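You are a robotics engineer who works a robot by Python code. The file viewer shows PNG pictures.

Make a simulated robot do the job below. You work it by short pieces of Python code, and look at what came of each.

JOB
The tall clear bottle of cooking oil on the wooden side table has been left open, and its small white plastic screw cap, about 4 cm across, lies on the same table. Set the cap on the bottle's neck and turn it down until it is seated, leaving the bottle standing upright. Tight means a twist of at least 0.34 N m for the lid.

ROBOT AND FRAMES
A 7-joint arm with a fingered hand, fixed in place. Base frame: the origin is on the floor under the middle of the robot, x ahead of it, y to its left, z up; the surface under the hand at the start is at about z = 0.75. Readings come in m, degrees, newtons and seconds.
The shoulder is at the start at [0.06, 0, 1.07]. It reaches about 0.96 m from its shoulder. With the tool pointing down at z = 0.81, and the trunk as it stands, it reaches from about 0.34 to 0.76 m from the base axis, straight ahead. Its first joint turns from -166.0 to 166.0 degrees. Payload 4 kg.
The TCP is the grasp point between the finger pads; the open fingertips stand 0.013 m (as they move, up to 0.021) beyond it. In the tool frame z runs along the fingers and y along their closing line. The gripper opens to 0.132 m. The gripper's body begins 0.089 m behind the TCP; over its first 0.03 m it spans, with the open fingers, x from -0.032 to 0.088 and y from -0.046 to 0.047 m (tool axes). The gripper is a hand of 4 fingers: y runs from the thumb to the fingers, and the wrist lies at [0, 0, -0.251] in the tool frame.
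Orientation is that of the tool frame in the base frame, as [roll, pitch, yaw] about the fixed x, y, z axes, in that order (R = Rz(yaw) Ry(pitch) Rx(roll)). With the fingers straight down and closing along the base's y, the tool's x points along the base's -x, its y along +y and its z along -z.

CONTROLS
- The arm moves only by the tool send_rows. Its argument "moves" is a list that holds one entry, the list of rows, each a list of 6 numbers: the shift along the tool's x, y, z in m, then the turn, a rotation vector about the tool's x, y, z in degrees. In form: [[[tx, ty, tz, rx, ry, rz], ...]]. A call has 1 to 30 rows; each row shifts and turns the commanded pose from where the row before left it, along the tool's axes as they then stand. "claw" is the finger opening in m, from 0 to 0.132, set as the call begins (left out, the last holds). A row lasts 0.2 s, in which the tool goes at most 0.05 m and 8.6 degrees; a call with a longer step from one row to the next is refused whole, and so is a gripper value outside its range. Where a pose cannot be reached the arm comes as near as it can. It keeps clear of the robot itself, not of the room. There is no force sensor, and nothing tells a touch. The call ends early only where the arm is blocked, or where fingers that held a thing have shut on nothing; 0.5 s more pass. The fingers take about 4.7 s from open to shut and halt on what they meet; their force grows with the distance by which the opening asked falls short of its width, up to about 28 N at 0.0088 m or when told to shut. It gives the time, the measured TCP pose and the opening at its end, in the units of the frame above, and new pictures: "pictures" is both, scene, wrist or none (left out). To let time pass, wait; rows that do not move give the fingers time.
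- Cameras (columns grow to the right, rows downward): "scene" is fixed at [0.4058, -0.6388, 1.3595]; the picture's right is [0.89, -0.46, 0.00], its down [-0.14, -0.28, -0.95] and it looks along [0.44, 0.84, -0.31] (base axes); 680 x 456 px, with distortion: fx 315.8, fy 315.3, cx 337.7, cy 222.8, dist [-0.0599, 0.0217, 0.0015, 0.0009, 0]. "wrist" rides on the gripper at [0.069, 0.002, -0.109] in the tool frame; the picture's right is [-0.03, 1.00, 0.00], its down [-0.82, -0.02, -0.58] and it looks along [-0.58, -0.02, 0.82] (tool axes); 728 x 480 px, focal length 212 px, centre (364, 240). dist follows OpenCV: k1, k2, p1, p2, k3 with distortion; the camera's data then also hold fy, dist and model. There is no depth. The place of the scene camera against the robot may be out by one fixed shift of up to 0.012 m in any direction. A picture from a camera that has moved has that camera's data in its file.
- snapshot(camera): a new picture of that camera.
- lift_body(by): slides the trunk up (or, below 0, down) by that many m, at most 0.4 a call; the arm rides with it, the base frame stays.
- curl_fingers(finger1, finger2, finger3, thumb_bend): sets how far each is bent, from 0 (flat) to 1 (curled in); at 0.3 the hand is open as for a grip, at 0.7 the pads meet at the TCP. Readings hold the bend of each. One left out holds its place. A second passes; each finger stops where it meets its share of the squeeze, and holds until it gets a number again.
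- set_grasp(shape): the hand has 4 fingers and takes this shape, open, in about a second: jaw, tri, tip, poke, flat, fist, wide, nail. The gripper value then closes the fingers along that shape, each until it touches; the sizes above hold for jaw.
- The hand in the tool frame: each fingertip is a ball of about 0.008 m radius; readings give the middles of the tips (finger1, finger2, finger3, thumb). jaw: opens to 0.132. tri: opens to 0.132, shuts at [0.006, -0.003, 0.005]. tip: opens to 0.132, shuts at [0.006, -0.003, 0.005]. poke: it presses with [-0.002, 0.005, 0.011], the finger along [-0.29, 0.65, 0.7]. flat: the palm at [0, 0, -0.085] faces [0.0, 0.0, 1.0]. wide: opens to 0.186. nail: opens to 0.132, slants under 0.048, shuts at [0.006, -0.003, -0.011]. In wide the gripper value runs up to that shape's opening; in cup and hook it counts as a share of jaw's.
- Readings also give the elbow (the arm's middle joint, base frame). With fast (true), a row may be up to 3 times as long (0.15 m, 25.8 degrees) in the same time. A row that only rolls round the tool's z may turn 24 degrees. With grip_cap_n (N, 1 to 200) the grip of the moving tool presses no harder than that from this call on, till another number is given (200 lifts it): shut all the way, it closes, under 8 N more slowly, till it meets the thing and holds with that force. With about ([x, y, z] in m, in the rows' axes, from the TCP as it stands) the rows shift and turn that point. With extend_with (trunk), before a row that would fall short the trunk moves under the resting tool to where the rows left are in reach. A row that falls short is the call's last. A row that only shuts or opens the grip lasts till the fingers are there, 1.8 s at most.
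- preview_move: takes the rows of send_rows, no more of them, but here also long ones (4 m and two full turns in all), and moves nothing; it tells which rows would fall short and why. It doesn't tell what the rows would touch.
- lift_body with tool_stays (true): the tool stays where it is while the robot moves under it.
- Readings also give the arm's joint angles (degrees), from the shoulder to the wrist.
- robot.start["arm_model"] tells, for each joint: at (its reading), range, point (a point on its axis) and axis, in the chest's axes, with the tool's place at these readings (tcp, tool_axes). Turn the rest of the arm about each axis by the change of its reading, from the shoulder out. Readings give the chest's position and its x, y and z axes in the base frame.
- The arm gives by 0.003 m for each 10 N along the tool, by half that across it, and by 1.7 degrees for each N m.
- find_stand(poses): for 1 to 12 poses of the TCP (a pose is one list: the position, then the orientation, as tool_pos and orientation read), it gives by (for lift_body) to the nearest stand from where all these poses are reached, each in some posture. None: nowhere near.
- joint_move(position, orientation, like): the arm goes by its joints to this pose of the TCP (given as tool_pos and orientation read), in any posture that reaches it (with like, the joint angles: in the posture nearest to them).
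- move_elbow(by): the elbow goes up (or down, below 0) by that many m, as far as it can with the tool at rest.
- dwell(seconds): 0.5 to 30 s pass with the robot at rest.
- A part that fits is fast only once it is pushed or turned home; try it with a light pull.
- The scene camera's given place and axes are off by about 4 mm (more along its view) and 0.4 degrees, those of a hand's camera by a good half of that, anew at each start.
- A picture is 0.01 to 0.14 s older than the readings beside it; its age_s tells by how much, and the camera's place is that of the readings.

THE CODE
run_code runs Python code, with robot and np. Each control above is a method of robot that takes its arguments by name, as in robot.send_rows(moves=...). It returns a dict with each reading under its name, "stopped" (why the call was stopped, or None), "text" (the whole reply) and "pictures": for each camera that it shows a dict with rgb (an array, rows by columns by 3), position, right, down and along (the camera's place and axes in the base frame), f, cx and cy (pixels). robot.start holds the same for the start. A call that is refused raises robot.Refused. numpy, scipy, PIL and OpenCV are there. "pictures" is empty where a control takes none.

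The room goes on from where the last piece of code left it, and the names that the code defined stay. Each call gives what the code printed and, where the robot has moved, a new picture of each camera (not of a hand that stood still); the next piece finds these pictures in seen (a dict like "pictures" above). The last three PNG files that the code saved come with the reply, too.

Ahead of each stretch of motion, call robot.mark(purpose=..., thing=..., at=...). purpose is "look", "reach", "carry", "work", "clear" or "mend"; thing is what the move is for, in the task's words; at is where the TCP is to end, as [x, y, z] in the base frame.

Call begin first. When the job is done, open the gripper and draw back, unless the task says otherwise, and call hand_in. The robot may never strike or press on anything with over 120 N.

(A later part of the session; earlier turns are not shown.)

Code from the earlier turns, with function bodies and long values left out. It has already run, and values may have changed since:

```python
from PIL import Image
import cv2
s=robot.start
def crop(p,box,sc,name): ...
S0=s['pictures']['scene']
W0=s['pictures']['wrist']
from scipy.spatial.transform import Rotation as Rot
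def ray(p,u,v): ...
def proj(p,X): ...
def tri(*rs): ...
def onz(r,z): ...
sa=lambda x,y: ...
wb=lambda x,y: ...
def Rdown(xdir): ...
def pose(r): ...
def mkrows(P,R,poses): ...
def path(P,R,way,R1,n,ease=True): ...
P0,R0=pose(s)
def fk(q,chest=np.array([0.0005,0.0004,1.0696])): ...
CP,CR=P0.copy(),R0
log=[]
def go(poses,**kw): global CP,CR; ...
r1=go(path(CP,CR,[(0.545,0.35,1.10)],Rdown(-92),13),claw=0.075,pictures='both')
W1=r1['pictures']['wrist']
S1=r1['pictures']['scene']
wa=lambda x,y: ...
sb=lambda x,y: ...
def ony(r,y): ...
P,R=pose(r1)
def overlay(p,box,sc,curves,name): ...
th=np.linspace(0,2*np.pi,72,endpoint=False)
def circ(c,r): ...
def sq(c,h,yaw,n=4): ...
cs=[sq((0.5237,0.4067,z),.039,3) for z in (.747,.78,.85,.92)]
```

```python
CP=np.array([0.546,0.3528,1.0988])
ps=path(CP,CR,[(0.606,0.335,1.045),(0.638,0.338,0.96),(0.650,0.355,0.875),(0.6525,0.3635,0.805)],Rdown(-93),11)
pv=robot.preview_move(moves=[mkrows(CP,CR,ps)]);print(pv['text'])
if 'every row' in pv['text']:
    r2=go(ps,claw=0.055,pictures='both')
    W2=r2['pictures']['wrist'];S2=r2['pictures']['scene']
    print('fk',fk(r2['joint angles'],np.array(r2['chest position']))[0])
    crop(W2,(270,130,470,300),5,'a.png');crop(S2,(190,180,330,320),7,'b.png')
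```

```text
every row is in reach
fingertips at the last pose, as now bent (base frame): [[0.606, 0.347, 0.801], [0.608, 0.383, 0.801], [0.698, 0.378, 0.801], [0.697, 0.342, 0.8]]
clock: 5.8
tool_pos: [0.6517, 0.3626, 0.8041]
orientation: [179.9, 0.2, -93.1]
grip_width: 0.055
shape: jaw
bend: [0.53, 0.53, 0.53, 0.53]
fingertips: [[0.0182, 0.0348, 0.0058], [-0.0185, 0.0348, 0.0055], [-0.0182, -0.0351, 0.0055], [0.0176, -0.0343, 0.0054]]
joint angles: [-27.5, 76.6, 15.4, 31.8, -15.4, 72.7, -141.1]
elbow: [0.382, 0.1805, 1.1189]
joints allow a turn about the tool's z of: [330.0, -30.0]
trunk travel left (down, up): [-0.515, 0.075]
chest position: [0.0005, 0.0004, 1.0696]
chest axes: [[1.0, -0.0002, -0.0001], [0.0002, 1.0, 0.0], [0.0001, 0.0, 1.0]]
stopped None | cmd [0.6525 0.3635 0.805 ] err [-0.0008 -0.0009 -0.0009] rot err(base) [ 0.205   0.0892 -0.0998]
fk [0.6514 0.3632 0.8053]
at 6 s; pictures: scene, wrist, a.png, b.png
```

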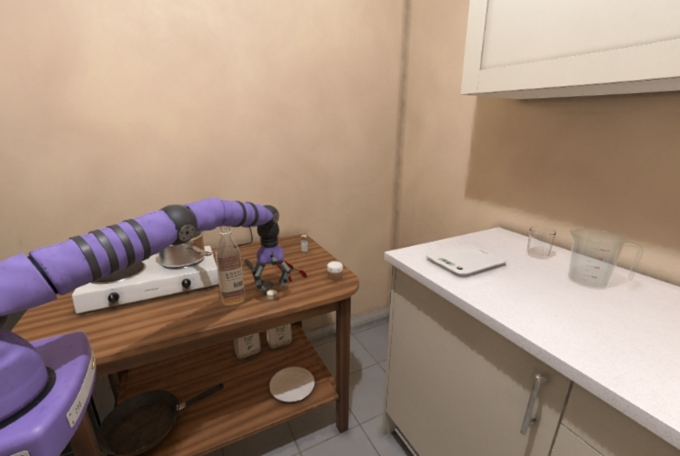

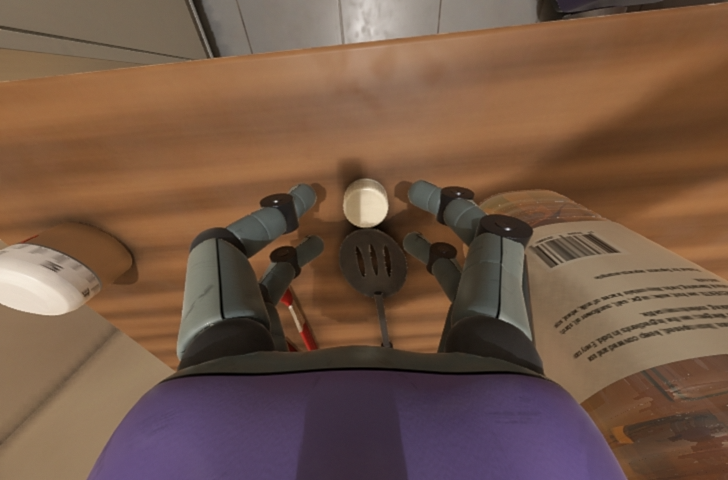

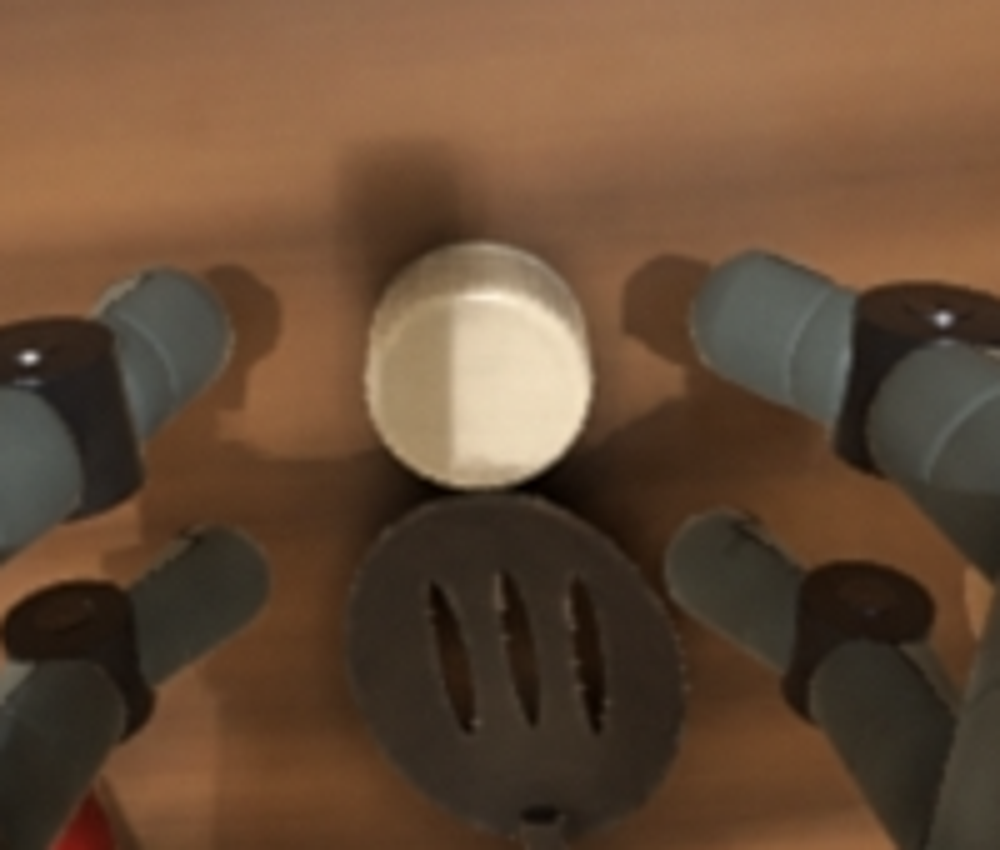

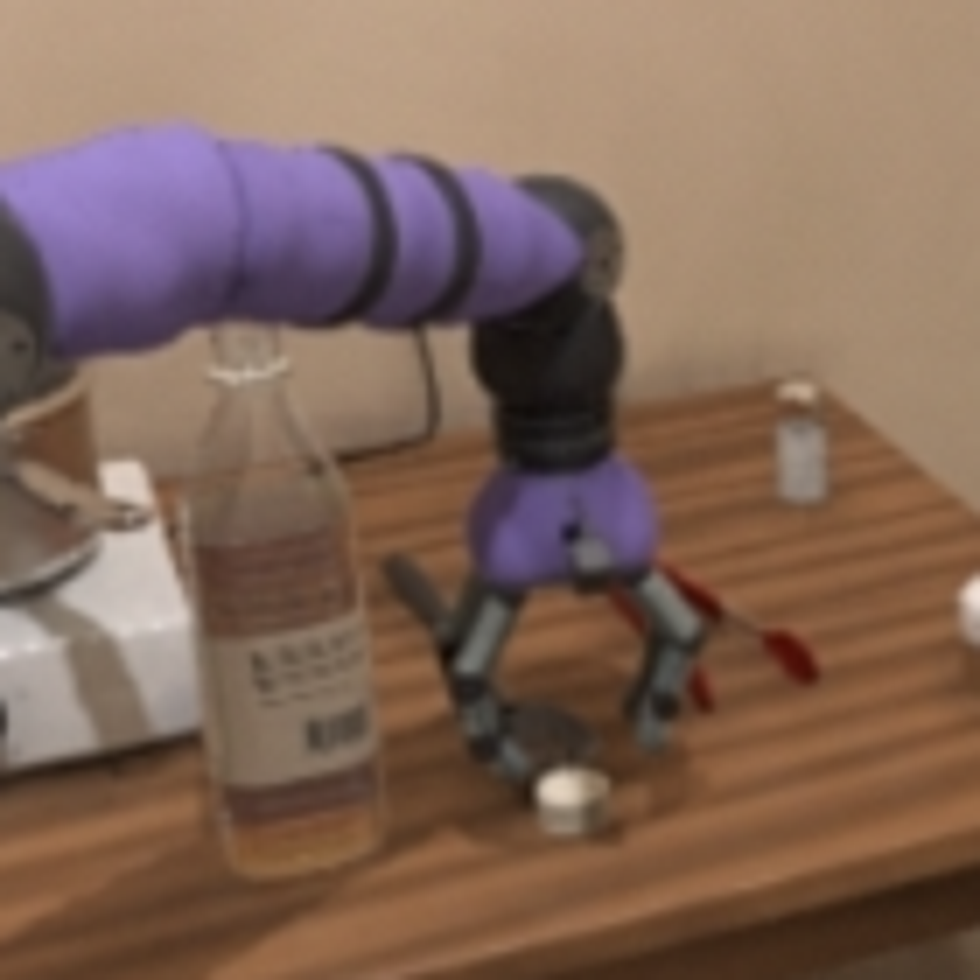

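```python
from scipy.optimize import least_squares
wc=lambda x,y:ray(W2,270+x/5-.5,130+y/5-.5)
print('cap top',tri(wa(205,238),wc(479,390)),tri(wa(205,238),wc(479,390),sb(668,772)))
print('slots',tri(wa(235,345),wc(502,570)),tri(wa(260,437),wc(534,727)))
P,R=pose(r2)
tips=R.apply(r2['fingertips'])+P
def sph(p,c,r):
    d=c-p['position'];d/=np.linalg.norm(d);a=np.cross(d,[0,0,1.]);a/=np.linalg.norm(a);b=np.cross(d,a)
    return c+r*(np.outer(np.cos(th),a)+np.outer(np.sin(th),b))
c=tri(wa(205,238),wc(479,390))[0]
cs=[circ(c,.0178),circ(c-[0,0,.017],.0178)]
overlay(W2,(280,165,440,270),7,cs+[np.vstack([sph(W2,t,.008) for t in tips])],'a.png')
overlay(W1,(290,125,335,170),16,cs,'b.png')
# top-down views on the table plane
def ortho(p,z,x0=.45,x1=.95,y0=.25,y1=.5,res=.001):
    X,Y=np.meshgrid(np.arange(x0,x1,res),np.arange(y0,y1,res))
    uv=proj(p,np.c_[X.ravel(),Y.ravel(),np.full(X.size,z)]).astype(np.float32)
    return cv2.remap(np.asarray(p['rgb']).astype(np.uint8),uv[:,0].reshape(X.shape),uv[:,1].reshape(X.shape),cv2.INTER_CUBIC)
def hp(a):
    g=np.log(a.astype(np.float32).mean(2)+5);return cv2.GaussianBlur(g,(0,0),1.5)-cv2.GaussianBlur(g,(0,0),8)
for z in np.arange(.735,.761,.0025):
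    a=hp(ortho(W1,z,.58,.84,.26,.33));b=hp(ortho(W2,z,.58,.84,.26,.33))
    print(round(z,4),np.corrcoef(a.ravel(),b.ravel())[0,1].round(3))
Image.fromarray(np.vstack([ortho(W1,.748),ortho(W2,.748)])).resize((1000,1000)).save('c.png')
```

```text
cap top (array([0.6525, 0.3638, 0.7706]), [0.0001, 0.0001]) (array([0.6527, 0.3649, 0.7671]), [0.0009, 0.0005, 0.0007])
slots (array([0.6519, 0.409 , 0.7553]), [0.0006, 0.0006]) (array([0.6481, 0.4492, 0.7562]), [0.0008, 0.0008])
0.735 0.296
0.7375 0.275
0.74 0.253
0.7425 0.253
0.745 0.232
0.7475 0.212
0.75 0.214
0.7525 0.195
0.755 0.176
0.7575 0.164
0.76 0.124
at 6 s; pictures: a.png, b.png, c.png
```

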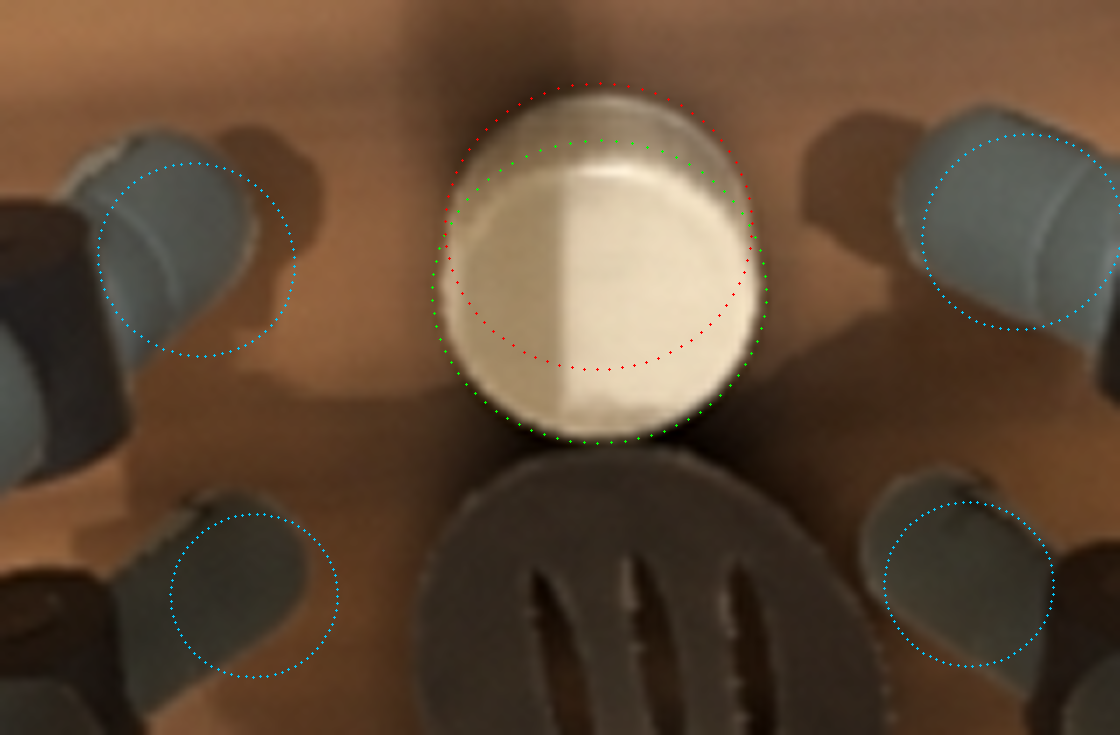

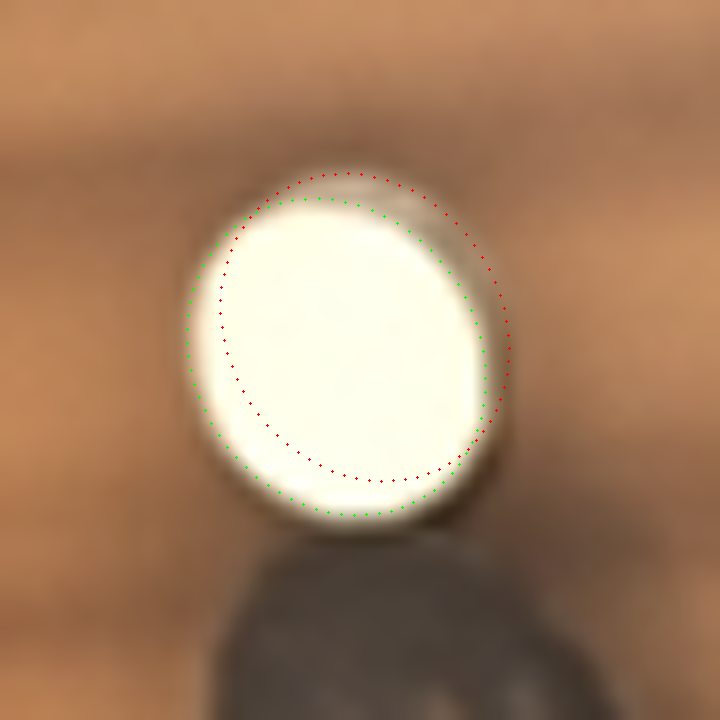

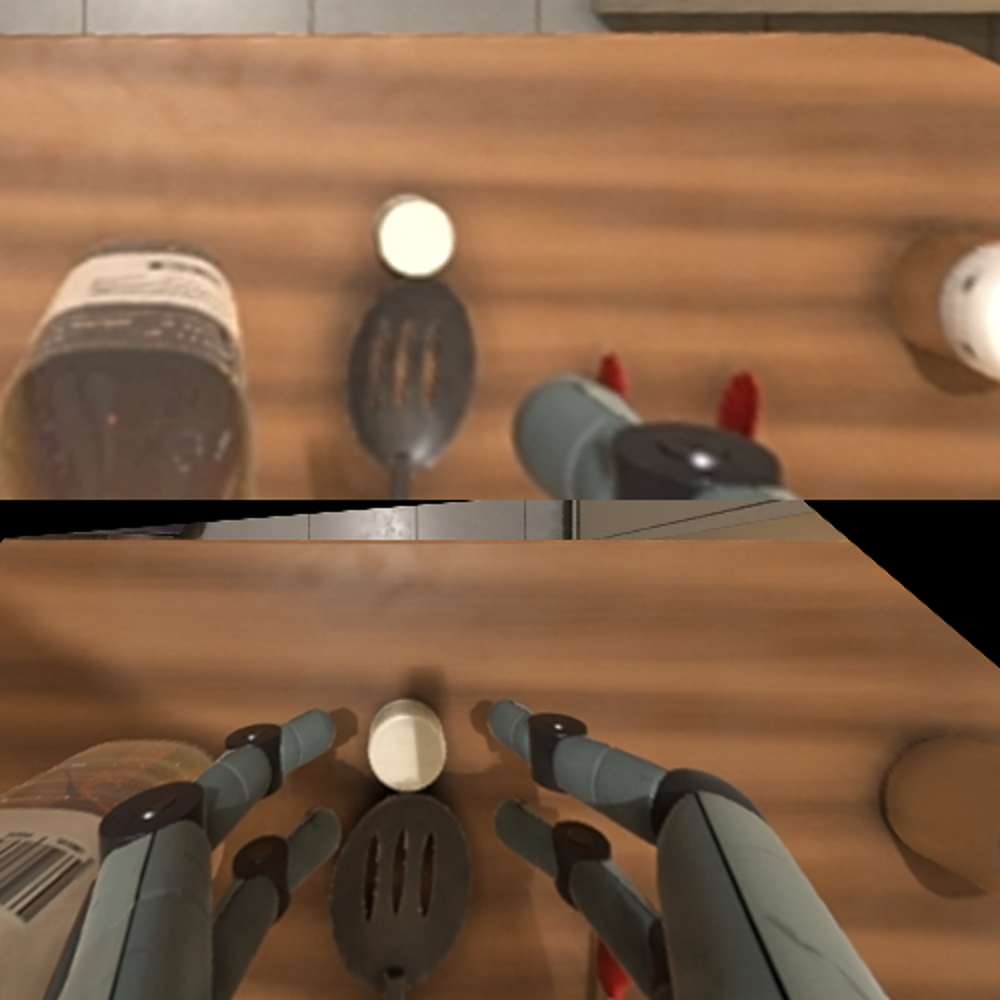

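```python
frames={'0':s,'1':r1,'2':r2}
def px(o,sc,x,y): return (o[0]+(x+.5)/sc-.5,o[1]+(y+.5)/sc-.5)
A=lambda x,y:px((170,200),6,x,y); B=lambda x,y:px((300,150),6,x,y); C=lambda x,y:px((270,100),5,x,y); D=lambda x,y:px((205,215),10,x,y);E=lambda x,y:px((280,165),7,x,y);F=lambda x,y:px((270,130),5,x,y)
obs={'ring':[('S',D(206,176)),('0',px((325,235),18,460,452)),('1',px((360,195),16,457,465))],
 'neck':[('S',D(200,123)),('0',px((325,235),18,450,560)),('1',px((360,195),16,478,580))],
 'cap':[('S',D(668,772)),('1',px((290,125),16,338,360)),('2',E(600,297))],
 'tip1':[('S',A(725,487)),('0',B(390,686)),('1',C(15,395))],
 'tip2':[('S',A(818,463)),('0',B(408,774))],
 'spend':[('S',A(455,357)),('0',B(972,480)),('1',C(364,858))],
 'hole':[('0',B(403,343)),('1',C(776,570))],
 'jar':[('S',A(990,387)),('0',B(346,952))],
 'salt':[('S',A(803,215)),('0',B(886,964))],
 'sl1':[('1',C(235,345)),('2',F(502,570))],'sl2':[('1',C(260,437)),('2',F(534,727))],
 'spj':[('1',C(272,492)),('2',F(541,815)),('S',D(578,661))]}
tipobs=[((.018,.0352,.0055),E(994,203)),((-.018,.0352,.0055),E(947,550)),((-.018,-.0352,.0055),E(224,573)),((.018,-.0352,.0055),E(160,227)),
 ((.018,.0455,.0057),C(845,467)),((-.018,.0455,.0057),C(798,721)),((-.018,-.0455,.0057),C(143,734)),((.018,-.0455,.0057),C(78,484))]
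stip=[('1',(.018,.0455,.0057),px((190,130),9,262,748)),('0',(.018,-.074,.005),px((100,70),7,393,878)),('0',(-.018,-.074,.005),px((100,70),7,494,869)),('2',(.018,-.0352,.0055),px((190,180),7,653,735))]
# nominal mount in tool frame
Ms=[];Ts=[]
for r in frames.values():
    P,R=pose(r);w=r['pictures']['wrist'];Ts.append(R.inv().apply(w['position']-P));Ms.append(R.inv()*Rot.from_matrix(np.c_[w['right'],w['down'],w['along']]))
print(np.array(Ts),[m.as_rotvec(degrees=True) for m in Ms])
Tm=np.mean(Ts,0);Mm=Rot.concatenate(Ms).mean()
def wcam(P,R,x,rgb=None):
    M=(R*Rot.from_rotvec(x[3:6])*Mm).as_matrix()
    return dict(position=P+R.apply(Tm+x[:3]),right=M[:,0],down=M[:,1],along=M[:,2],f=211.6,cx=363.5,cy=239.5,rgb=rgb)
def scam(x,rgb=None):
    d=dict(S0);Q=Rot.from_rotvec(x[3:6]);d['position']=S0['position']+x[:3]
    for k in('right','down','along'): d[k]=Q.apply(S0[k])
    if rgb is not None:d['rgb']=rgb
    return d
def BA():
    fk_=list(frames);names=list(obs)
    def unpack(x):
        ps={};cams={'S':scam(x[6:12])}
        for i,k in enumerate(fk_):
            e=x[12+6*i:18+6*i];P,R=pose(frames[k]);ps[k]=(P+e[:3],Rot.from_rotvec(e[3:])*R)
            cams[k]=wcam(*ps[k],x[:6],frames[k]['pictures']['wrist']['rgb'])
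        return ps,cams,x[12+6*len(fk_):].reshape(-1,3)
    def res(x):
        ps,cams,X=unpack(x);o=[x[:3]/.002,x[3:6]/np.radians(.2),x[6:9]/.007,x[9:12]/np.radians(.35)]
        for i in range(len(fk_)): e=x[12+6*i:18+6*i];o+=[e[:3]/.0006,e[3:]/np.radians(.1)]
        for n,Xi in zip(names,X):
            for c,uv in obs[n]: o.append((proj(cams[c],Xi)[0]-uv)/(.35 if n in('ring','cap') else .6))
        c=wcam(np.zeros(3),Rot.identity(),x[:6])
        for t,uv in tipobs:o.append((proj(c,np.array(t))[0]-uv)/.8)
        for k,t,uv in stip:o.append((proj(cams['S'],ps[k][0]+ps[k][1].apply(t))[0]-uv)/.5)
        return np.concatenate(o)
    x=np.zeros(12+6*len(fk_)+3*len(names));_,cams,_=unpack(x)
    x[12+6*len(fk_):]=np.ravel([tri(*[ray(cams[c],*uv) for c,uv in obs[n]])[0] for n in names])
    so=least_squares(res,x,x_scale=.002,loss='soft_l1');x=so.x
    sd=np.sqrt(np.diag(np.linalg.inv(so.jac.T@so.jac)))[12+6*len(fk_):].reshape(-1,3)
    ps,cams,X=unpack(x);print('rms',np.sqrt(np.mean(so.fun**2)),'wrist',x[:3],np.degrees(x[3:6]),'scene',x[6:9],np.degrees(x[9:12]))
    for n,Xi,d in zip(names,X,sd):print(n,Xi,d,[np.round(proj(cams[c],Xi)[0]-uv,1).tolist() for c,uv in obs[n]])
    return x,cams,dict(zip(names,X))
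xb,cams,PT=BA()
c=PT['cap'];cs=[circ(c,.0175),circ(c-[0,0,.017],.0175)]
overlay(cams['2'],(280,165,440,270),7,cs,'a.png');overlay(cams['S'],(250,275,295,310),18,cs,'b.png')
```

```text
[[ 0.0682  0.0017 -0.1085]
 [ 0.0723  0.0003 -0.1088]
 [ 0.0704  0.0004 -0.1096]] [array([-27.3943, -28.0047,  88.3825]), array([-27.3094, -28.0396,  88.34  ]), array([-27.2981, -28.0962,  88.2747])]
rms 0.4935853308095032 wrist [-0.0016  0.0012 -0.0025] [-0.1845  0.0395 -0.0675] scene [-0.0005  0.0076 -0.0024] [-0.1032 -0.1129  0.1128]
ring [0.5206 0.4095 1.0029] [0.0006 0.0009 0.0012] [[0.1, -0.3], [0.1, 0.0], [0.0, -0.1]]
neck [0.5206 0.4093 1.0186] [0.0008 0.001  0.0015] [[0.2, 0.6], [0.1, 0.3], [0.2, -0.0]]
cap [0.6502 0.3696 0.7639] [0.0007 0.0012 0.0022] [[-0.1, 0.0], [-0.1, 0.0], [0.0, -0.0]]
tip1 [0.7465 0.4293 0.7586] [0.0024 0.002  0.0042] [[0.7, -0.5], [-0.3, -0.6], [0.1, 0.1]]
tip2 [0.8139 0.4387 0.757 ] [0.0036 0.0027 0.0051] [[0.4, -0.8], [-0.1, -0.8]]
spend [0.628  0.7156 0.7543] [0.0021 0.0034 0.004 ] [[0.0, 0.3], [-0.0, 0.2], [0.2, 0.1]]
hole [0.4591 0.4393 0.9308] [0.0009 0.0011 0.002 ] [[0.0, 0.0], [0.0, -0.0]]
jar [0.9212 0.4002 0.8015] [0.0034 0.0027 0.0035] [[-0.2, 0.4], [0.0, 0.3]]
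salt [0.9083 0.708  0.8247] [0.0043 0.004  0.004 ] [[-0.1, 0.2], [0.0, 0.1]]
sl1 [0.6489 0.4155 0.7511] [0.0009 0.0022 0.0033] [[0.1, -0.1], [-0.1, 0.0]]
sl2 [0.6447 0.4559 0.7534] [0.0009 0.0025 0.0028] [[0.2, -0.1], [-0.1, 0.0]]
spj [0.6442 0.4819 0.7552] [0.0009 0.0025 0.0025] [[-0.2, -0.0], [0.0, 0.0], [-0.4, 0.2]]
at 6 s; pictures: a.png, b.png
```

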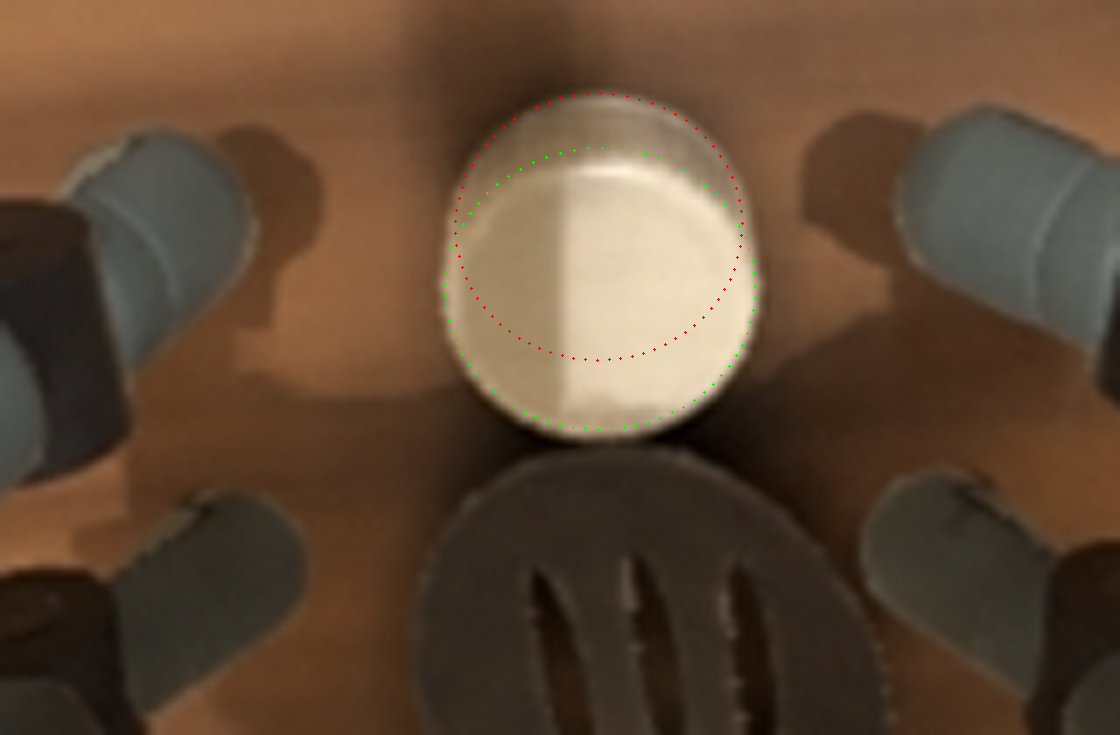

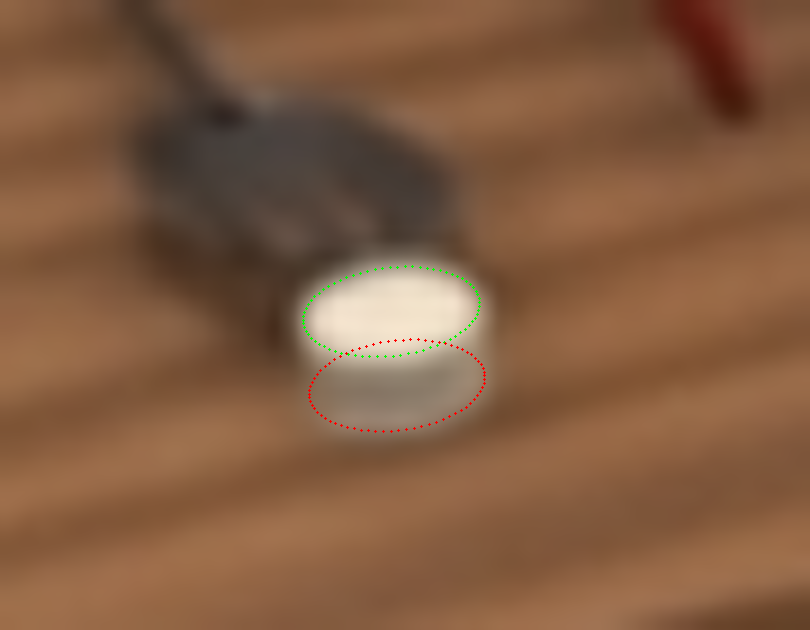

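```python
robot.mark(purpose="reach",thing="white plastic screw cap",at=[0.6505,0.3697,0.7635])
ps=path(CP,CR,[(0.651,0.3685,0.785),(0.6505,0.3697,0.7635)],Rdown(-93),4)
pv=robot.preview_move(moves=[mkrows(CP,CR,ps)]);print(pv['text'])
if 'every row' in pv['text']:
    r3=go(ps,claw=0.045,pictures='both')
    W3=r3['pictures']['wrist'];S3=r3['pictures']['scene']
    print('fk',fk(r3['joint angles'],np.array(r3['chest position']))[0])
    c3=wcam(*pose(r3),xb[:6],W3['rgb'])
    overlay(c3,(280,165,440,280),7,cs,'a.png');crop(S3,(240,255,305,315),14,'b.png')
```

```text
every row is in reach
fingertips at the last pose, as now bent (base frame): [[0.614, 0.353, 0.76], [0.616, 0.389, 0.76], [0.686, 0.385, 0.76], [0.684, 0.349, 0.76]]
clock: 7.0
tool_pos: [0.6487, 0.3678, 0.7649]
orientation: [179.9, 0.2, -93.1]
grip_width: 0.0452
shape: jaw
bend: [0.57, 0.57, 0.56, 0.56]
fingertips: [[0.0178, 0.0307, 0.0045], [-0.0175, 0.0299, 0.0051], [-0.0177, -0.0298, 0.0047], [0.0178, -0.0305, 0.0048]]
joint angles: [-28.3, 80.9, 15.2, 29.6, -15.7, 70.5, -140.8]
elbow: [0.3834, 0.1849, 1.0915]
joints allow a turn about the tool's z of: [320.0, -30.0]
trunk travel left (down, up): [-0.515, 0.075]
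chest position: [0.0006, 0.0004, 1.0696]
chest axes: [[1.0, -0.0002, -0.0003], [0.0002, 1.0, -0.0001], [0.0003, 0.0001, 1.0]]
stopped None | cmd [0.6505 0.3697 0.7635] err [-0.0018 -0.0019  0.0014] rot err(base) [ 0.205   0.0892 -0.0998]
fk [0.6489 0.3683 0.7652]
at 7 s; pictures: scene, wrist, a.png, b.png
```

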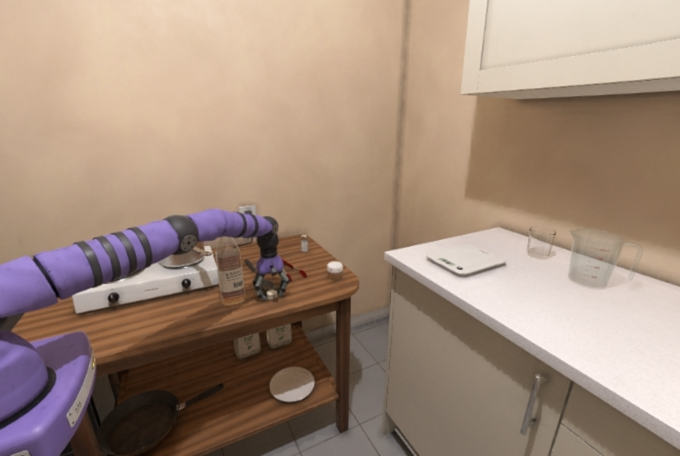

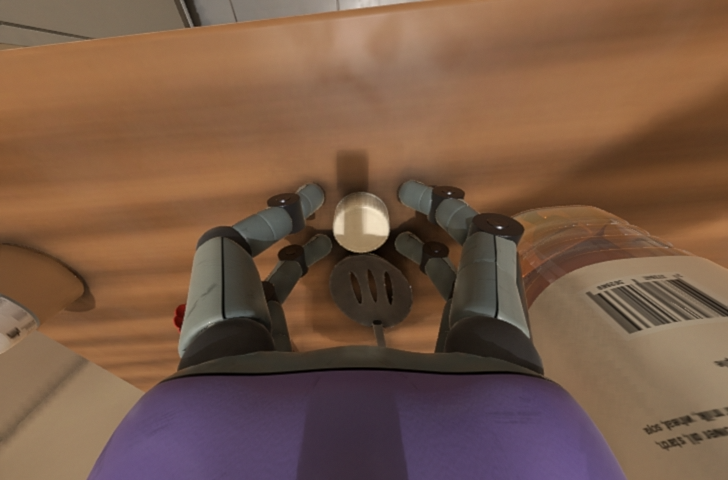

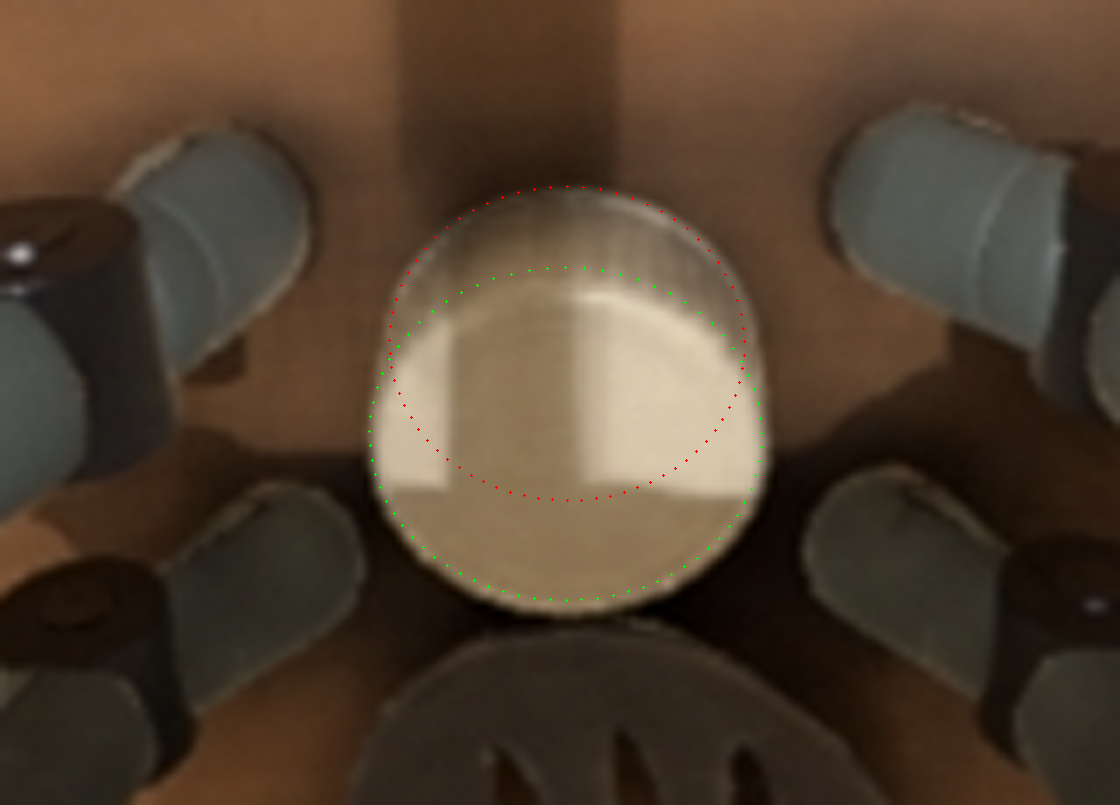

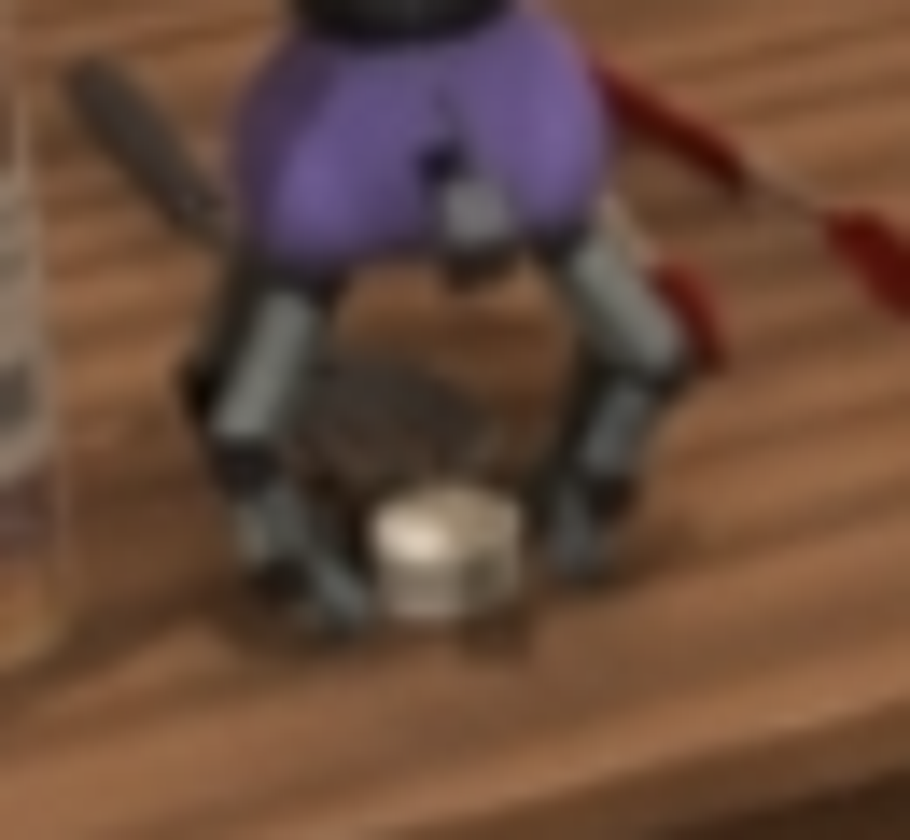

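```python
frames['3']=r3
Tm=np.array([0.069,0.002,-0.109])
def pose2(r):
    P,R=np.array(r['tool_pos']),Rot.from_euler('xyz',r['orientation'],degrees=True)
    Pf,Rf,_=fk(r['joint angles'],np.array(r['chest position']))
    L=[P,Pf]
    if 'wrist' in r['pictures']: L.append(r['pictures']['wrist']['position']-R.apply(Tm))
    return np.mean(L,0),R,np.array(L)
for k,r in frames.items(): print(k,pose2(r)[2].tolist().__repr__()[:0],pose2(r)[2])
pose_raw=pose
pose=lambda r:pose2(r)[:2]
obs['cap']=[('S',D(668,772)),('1',px((290,125),16,338,360)),('2',E(600,299)),('3',E(570,450))]
obs['sl1'].append(('3',E(621,731)))
obs['sl0']=[('2',E(537,567)),('3',E(497,750))]
xb,cams,PT=BA()
# cylinder fit in the tool frame from picture 3
ct=wcam(np.zeros(3),Rot.identity(),xb[:6],W3['rgb'])
crop(W3,(320,180,400,265),12,'a.png');crop(W2,(335,170,395,235),16,'b.png')
```

```text
0  [[0.3571 0.4347 1.1624]
 [0.3574 0.4363 1.1629]
 [0.3579 0.4344 1.1619]]
1  [[0.5464 0.3536 1.0983]
 [0.5453 0.3529 1.0987]
 [0.548  0.3503 1.0981]]
2  [[0.6517 0.3626 0.8041]
 [0.6514 0.3632 0.8053]
 [0.6533 0.3611 0.8047]]
3  [[0.6487 0.3678 0.7649]
 [0.6489 0.3683 0.7652]
 [0.6513 0.3674 0.7644]]
rms 0.451451381314549 wrist [-0.0002  0.0002 -0.0023] [-0.1226 -0.022  -0.0045] scene [-0.0005  0.0085 -0.0029] [-0.093  -0.1769  0.1062]
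ring [0.521  0.4091 1.0029] [0.0006 0.0008 0.0011] [[0.1, -0.2], [0.0, -0.0], [0.0, -0.0]]
neck [0.521  0.4089 1.0185] [0.0008 0.001  0.0014] [[0.2, 0.7], [-0.0, 0.2], [0.1, 0.1]]
cap [0.6506 0.3692 0.7652] [0.0005 0.0011 0.002 ] [[-0.1, -0.0], [-0.1, 0.1], [-0.0, -0.1], [0.0, 0.0]]
tip1 [0.7469 0.4285 0.7596] [0.0024 0.0019 0.0041] [[0.7, -0.5], [-0.2, -0.5], [0.1, 0.1]]
tip2 [0.814  0.4377 0.7582] [0.0036 0.0026 0.0049] [[0.4, -0.8], [-0.1, -0.8]]
spend [0.6287 0.7145 0.7554] [0.0021 0.0033 0.0039] [[0.1, 0.3], [0.1, 0.3], [0.3, -0.0]]
hole [0.4596 0.439  0.9308] [0.0009 0.0011 0.0019] [[-0.0, -0.0], [-0.0, 0.0]]
jar [0.921  0.3992 0.8028] [0.0034 0.0027 0.0034] [[-0.2, 0.4], [0.0, 0.4]]
salt [0.908  0.7063 0.8259] [0.0043 0.0039 0.0039] [[-0.1, 0.2], [0.0, 0.2]]
sl1 [0.6491 0.4142 0.7536] [0.0006 0.0021 0.0026] [[0.1, -0.2], [0.3, 0.3], [-0.3, -0.2]]
sl2 [0.6452 0.4552 0.7546] [0.0008 0.0025 0.0028] [[0.2, -0.1], [-0.1, 0.1]]
spj [0.6448 0.4812 0.7563] [0.0008 0.0025 0.0024] [[-0.2, -0.0], [-0.0, 0.0], [-0.4, 0.1]]
sl0 [0.6622 0.4109 0.759 ] [0.0009 0.0043 0.0049] [[-0.1, -0.0], [0.1, 0.0]]
at 7 s; pictures: a.png, b.png
```

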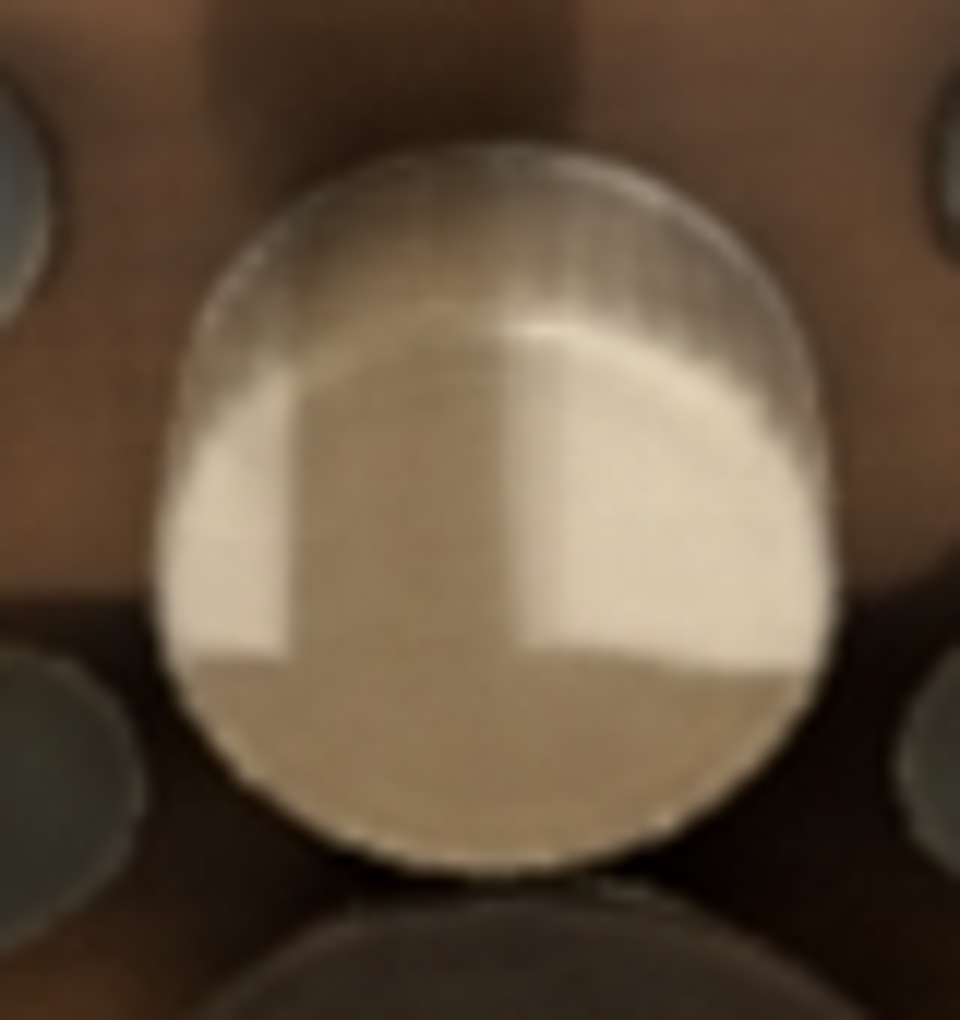

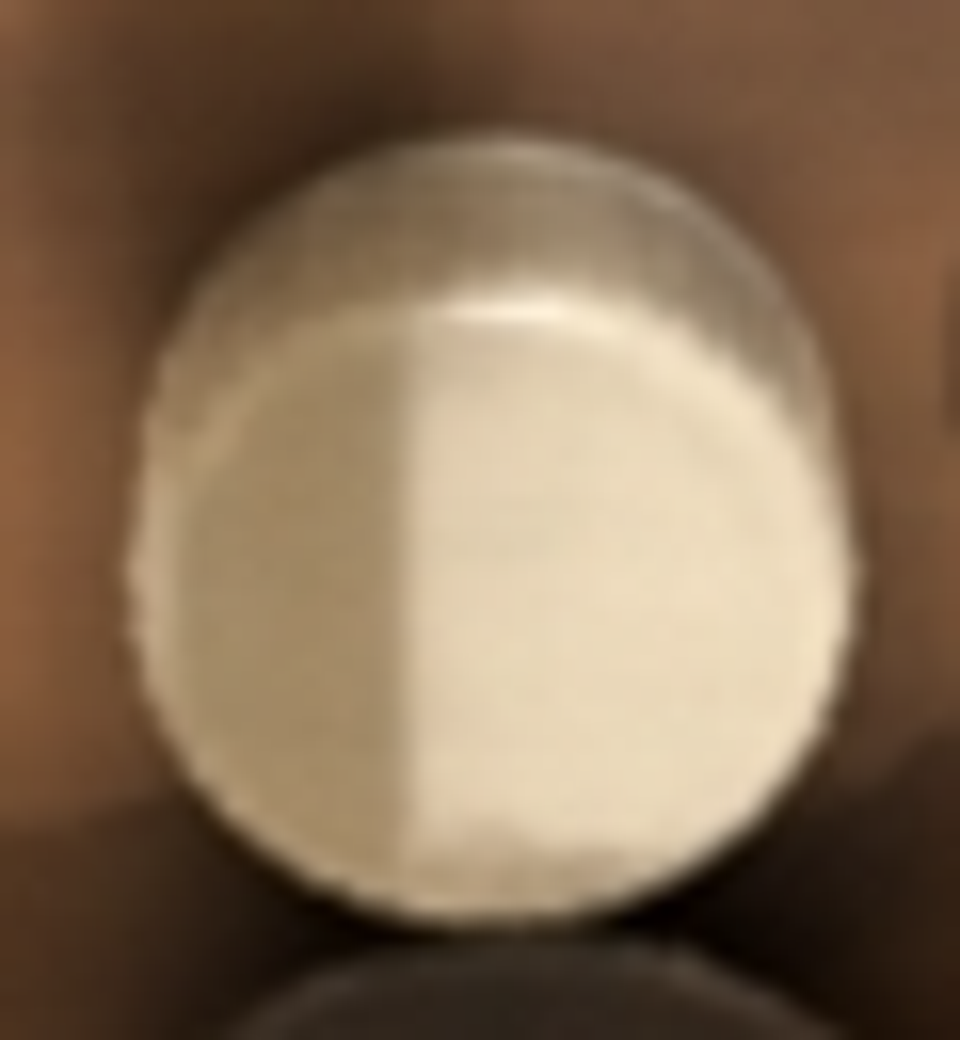

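```python
def gray(p): return cv2.cvtColor(np.asarray(p['rgb']).astype(np.uint8),cv2.COLOR_RGB2GRAY).astype(np.float32)
def tmatch(pa,pb,box,rad=14,up=8):
    a=np.asarray(pa['rgb']).astype(np.float32)[box[1]:box[3],box[0]:box[2]];b=np.asarray(pb['rgb']).astype(np.float32)[box[1]-rad:box[3]+rad,box[0]-rad:box[2]+rad]
    a=cv2.resize(a,None,fx=up,fy=up,interpolation=cv2.INTER_CUBIC);b=cv2.resize(b,None,fx=up,fy=up,interpolation=cv2.INTER_CUBIC)
    m=cv2.matchTemplate(b,a,cv2.TM_CCOEFF_NORMED);_,v,_,l=cv2.minMaxLoc(m);return np.array(l)/up-rad,round(v,3)
print(tmatch(S2,S3,(255,238,287,264)))
f=lambda r,t:proj(cams['S'],pose(r)[0]+pose(r)[1].apply(t))[0]
print('pred',f(r3,[0,0,-.12])-f(r2,[0,0,-.12]))
# table front edge
def edge(p,us,v0,v1):
    im=np.asarray(p['rgb']).astype(np.float32);g=im[...,0]-im[...,2];o=[]
    for u in us:
        a,b=v0(u),v1(u);c=g[a:b,u-1:u+2].mean(1);d=np.diff(c);i=np.argmax(d);w=d[i-2:i+3].clip(0);o.append((u,a+.5+(w*np.arange(i-2,i+3)).sum()/w.sum()))
    return o
for k,us,fn in(('1',range(270,460,30),lambda u:int(88-(u-250)*.068)),('2',range(240,500,40),lambda u:int(82-u*.107)),('3',range(210,400,30),lambda u:int(50-u*.107))):
    e=edge(cams[k],us,lambda u:max(fn(u)-8,0),lambda u:fn(u)+8)
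    print(k,[np.mean([onz(ray(cams[k],*q),z)[1] for q in e]).round(4) for z in(.745,.75,.755)])
for k,v in(('2',206),('3',227)):
    print(k,np.asarray(cams[k]['rgb'])[v-1:v+2,328:394,0].mean(0).round().astype(int).tolist())
```

```text
(array([-0.625, 10.375]), 0.936)
pred [-0.3873 10.0847]
1 [np.float64(0.2699), np.float64(0.2701), np.float64(0.2702)]
2 [np.float64(0.2706), np.float64(0.2712), np.float64(0.2719)]
3 [np.float64(0.2707), np.float64(0.2718), np.float64(0.2729)]
2 [146, 144, 142, 142, 142, 141, 140, 137, 134, 129, 125, 122, 118, 113, 123, 169, 192, 185, 167, 161, 162, 162, 162, 160, 160, 158, 159, 161, 162, 163, 165, 174, 196, 216, 223, 226, 227, 229, 229, 230, 231, 232, 233, 235, 236, 237, 237, 237, 237, 238, 239, 239, 238, 237, 237, 236, 238, 240, 237, 214, 144, 99, 101, 106, 109, 112]
3 [84, 83, 82, 80, 98, 146, 185, 199, 203, 205, 204, 204, 205, 202, 195, 183, 155, 141, 140, 139, 141, 142, 143, 142, 141, 140, 139, 139, 140, 141, 143, 143, 145, 151, 164, 178, 190, 196, 203, 211, 214, 215, 216, 215, 216, 215, 215, 215, 215, 215, 216, 215, 216, 215, 214, 214, 214, 215, 211, 202, 172, 119, 72, 62, 64, 63]
at 7 s; pictures: none, as the robot has not moved
```

```python
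robot.mark(purpose="reach",thing="white plastic screw cap",at=[0.651,0.3687,0.768])
t=np.array([0.6511,0.3687,0.7678])
r4=go([(t,CR)]*3,claw=0.0,pictures='both')
W4=r4['pictures']['wrist'];S4=r4['pictures']['scene']
print(pose2(r4)[2])
crop(W4,(280,165,440,280),7,'a.png');crop(S4,(240,255,305,315),14,'b.png')
```

```text
clock: 8.1
tool_pos: [0.6494, 0.3691, 0.7695]
orientation: [179.9, 0.2, -93.1]
grip_width: 0.0179
shape: jaw
bend: [0.64, 0.64, 0.63, 0.65]
fingertips: [[0.0174, 0.0169, 0.0056], [-0.018, 0.0166, 0.0065], [-0.0178, -0.0188, 0.0053], [0.0185, -0.0178, 0.0051]]
joint angles: [-28.3, 80.5, 15.2, 29.8, -15.7, 70.7, -140.7]
elbow: [0.3786, 0.1827, 1.0949]
joints allow a turn about the tool's z of: [320.0, -30.0]
trunk travel left (down, up): [-0.515, 0.075]
chest position: [0.0005, 0.0004, 1.0696]
chest axes: [[1.0, -0.0002, -0.0002], [0.0002, 1.0, -0.0001], [0.0002, 0.0001, 1.0]]
stopped None | cmd [0.6511 0.3687 0.7678] err [-0.0014 -0.0004  0.0012] rot err(base) [ 0.205   0.0892 -0.0998]
[[0.6494 0.3691 0.7695]
 [0.6488 0.3685 0.7689]
 [0.6508 0.3672 0.7684]]
at 8 s; pictures: scene, wrist, a.png, b.png
```

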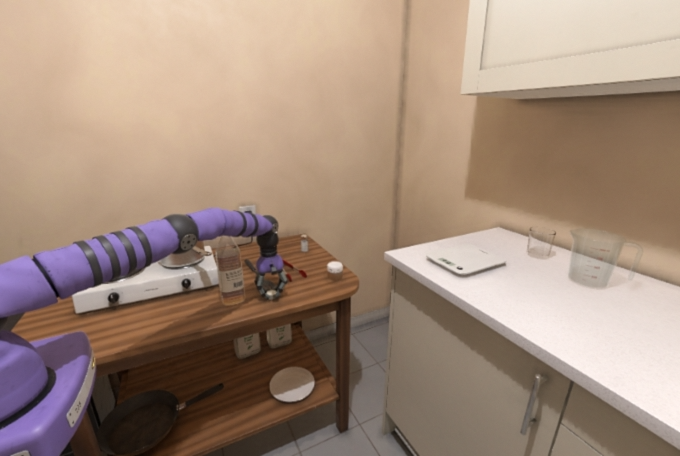

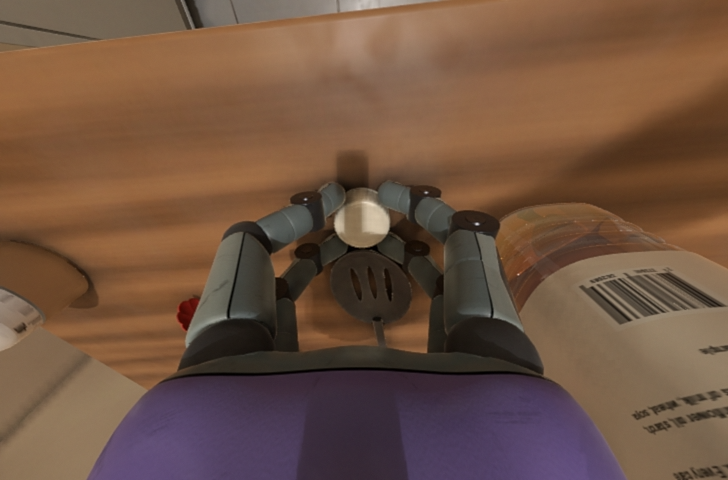

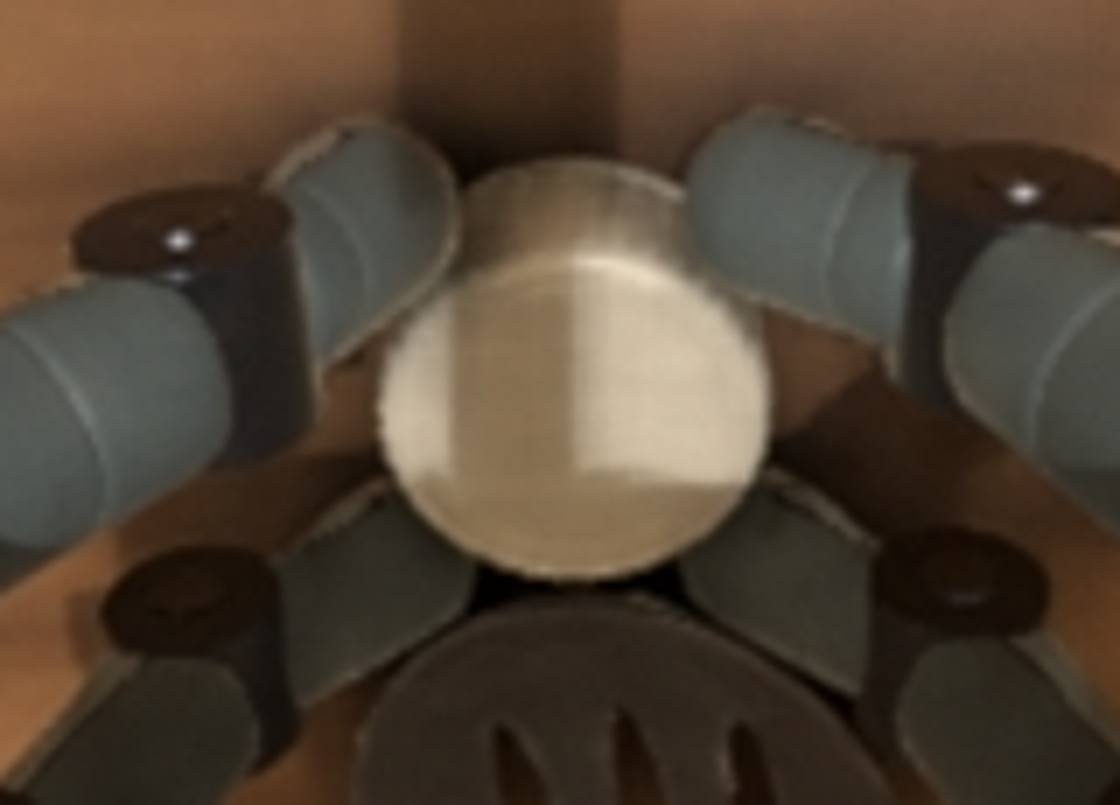

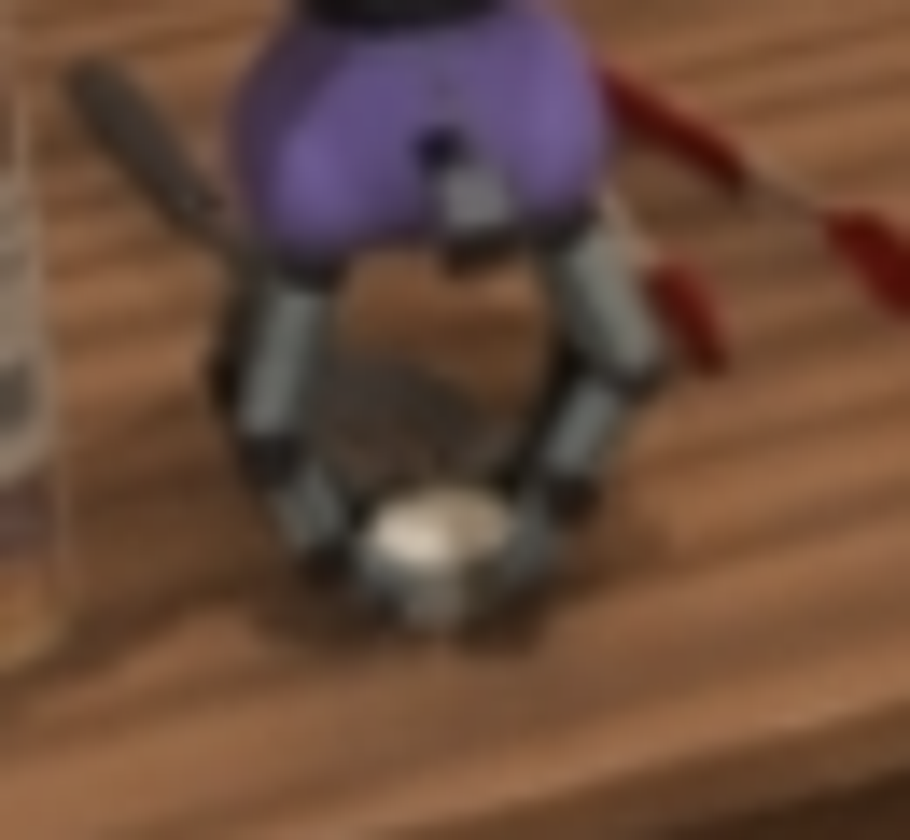

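```python
robot.mark(purpose="carry",thing="white plastic screw cap",at=[0.521,0.409,1.05])
ps=path(CP,CR,[(0.650,0.365,0.81),(0.645,0.355,0.89),(0.625,0.35,0.98),(0.592,0.367,1.048),(0.553,0.392,1.066),(0.5215,0.409,1.051)],Rdown(-60),15)
pv=robot.preview_move(moves=[mkrows(CP,CR,ps)]);print(pv['text'])
if 'every row' in pv['text']:
    r5=go(ps,pictures='both')
    W5=r5['pictures']['wrist'];S5=r5['pictures']['scene']
    print(pose2(r5)[2])
    c5=wcam(*pose(r5),xb[:6],W5['rgb'])
    overlay(c5,(290,150,430,270),8,[circ(PT['ring'],.0185),circ(PT['neck'],.015)],'a.png');crop(S5,(195,190,260,255),14,'b.png')
```

```text
every row is in reach
fingertips at the last pose, as now bent (base frame): [[0.515, 0.383, 1.046], [0.497, 0.414, 1.046], [0.528, 0.432, 1.048], [0.545, 0.401, 1.046]]
clock: 11.6
tool_pos: [0.5211, 0.4064, 1.0534]
orientation: [180.0, 0.3, -60.1]
grip_width: 0.0148
shape: jaw
bend: [0.68, 0.68, 0.66, 0.66]
fingertips: [[0.0185, 0.0124, 0.0042], [-0.0182, 0.0129, 0.0035], [-0.0183, -0.0147, 0.0038], [0.0195, -0.013, 0.0042]]
joint angles: [-31.6, 45.0, 21.7, 54.0, -15.0, 83.2, -160.8]
elbow: [0.2987, 0.1629, 1.3073]
joints allow a turn about the tool's z of: [360.0, -20.0]
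trunk travel left (down, up): [-0.515, 0.075]
chest position: [0.0004, 0.0004, 1.0694]
chest axes: [[1.0, -0.0002, -0.0001], [0.0002, 1.0, -0.0001], [0.0001, 0.0001, 1.0]]
stopped None | cmd [0.5215 0.409  1.051 ] err [-0.0002 -0.0019  0.0019] rot err(base) [ 0.2599  0.1498 -0.1   ]
[[0.5211 0.4064 1.0534]
 [0.521  0.408  1.0527]
 [0.5217 0.4069 1.0525]]
at 12 s; pictures: scene, wrist, a.png, b.png
```

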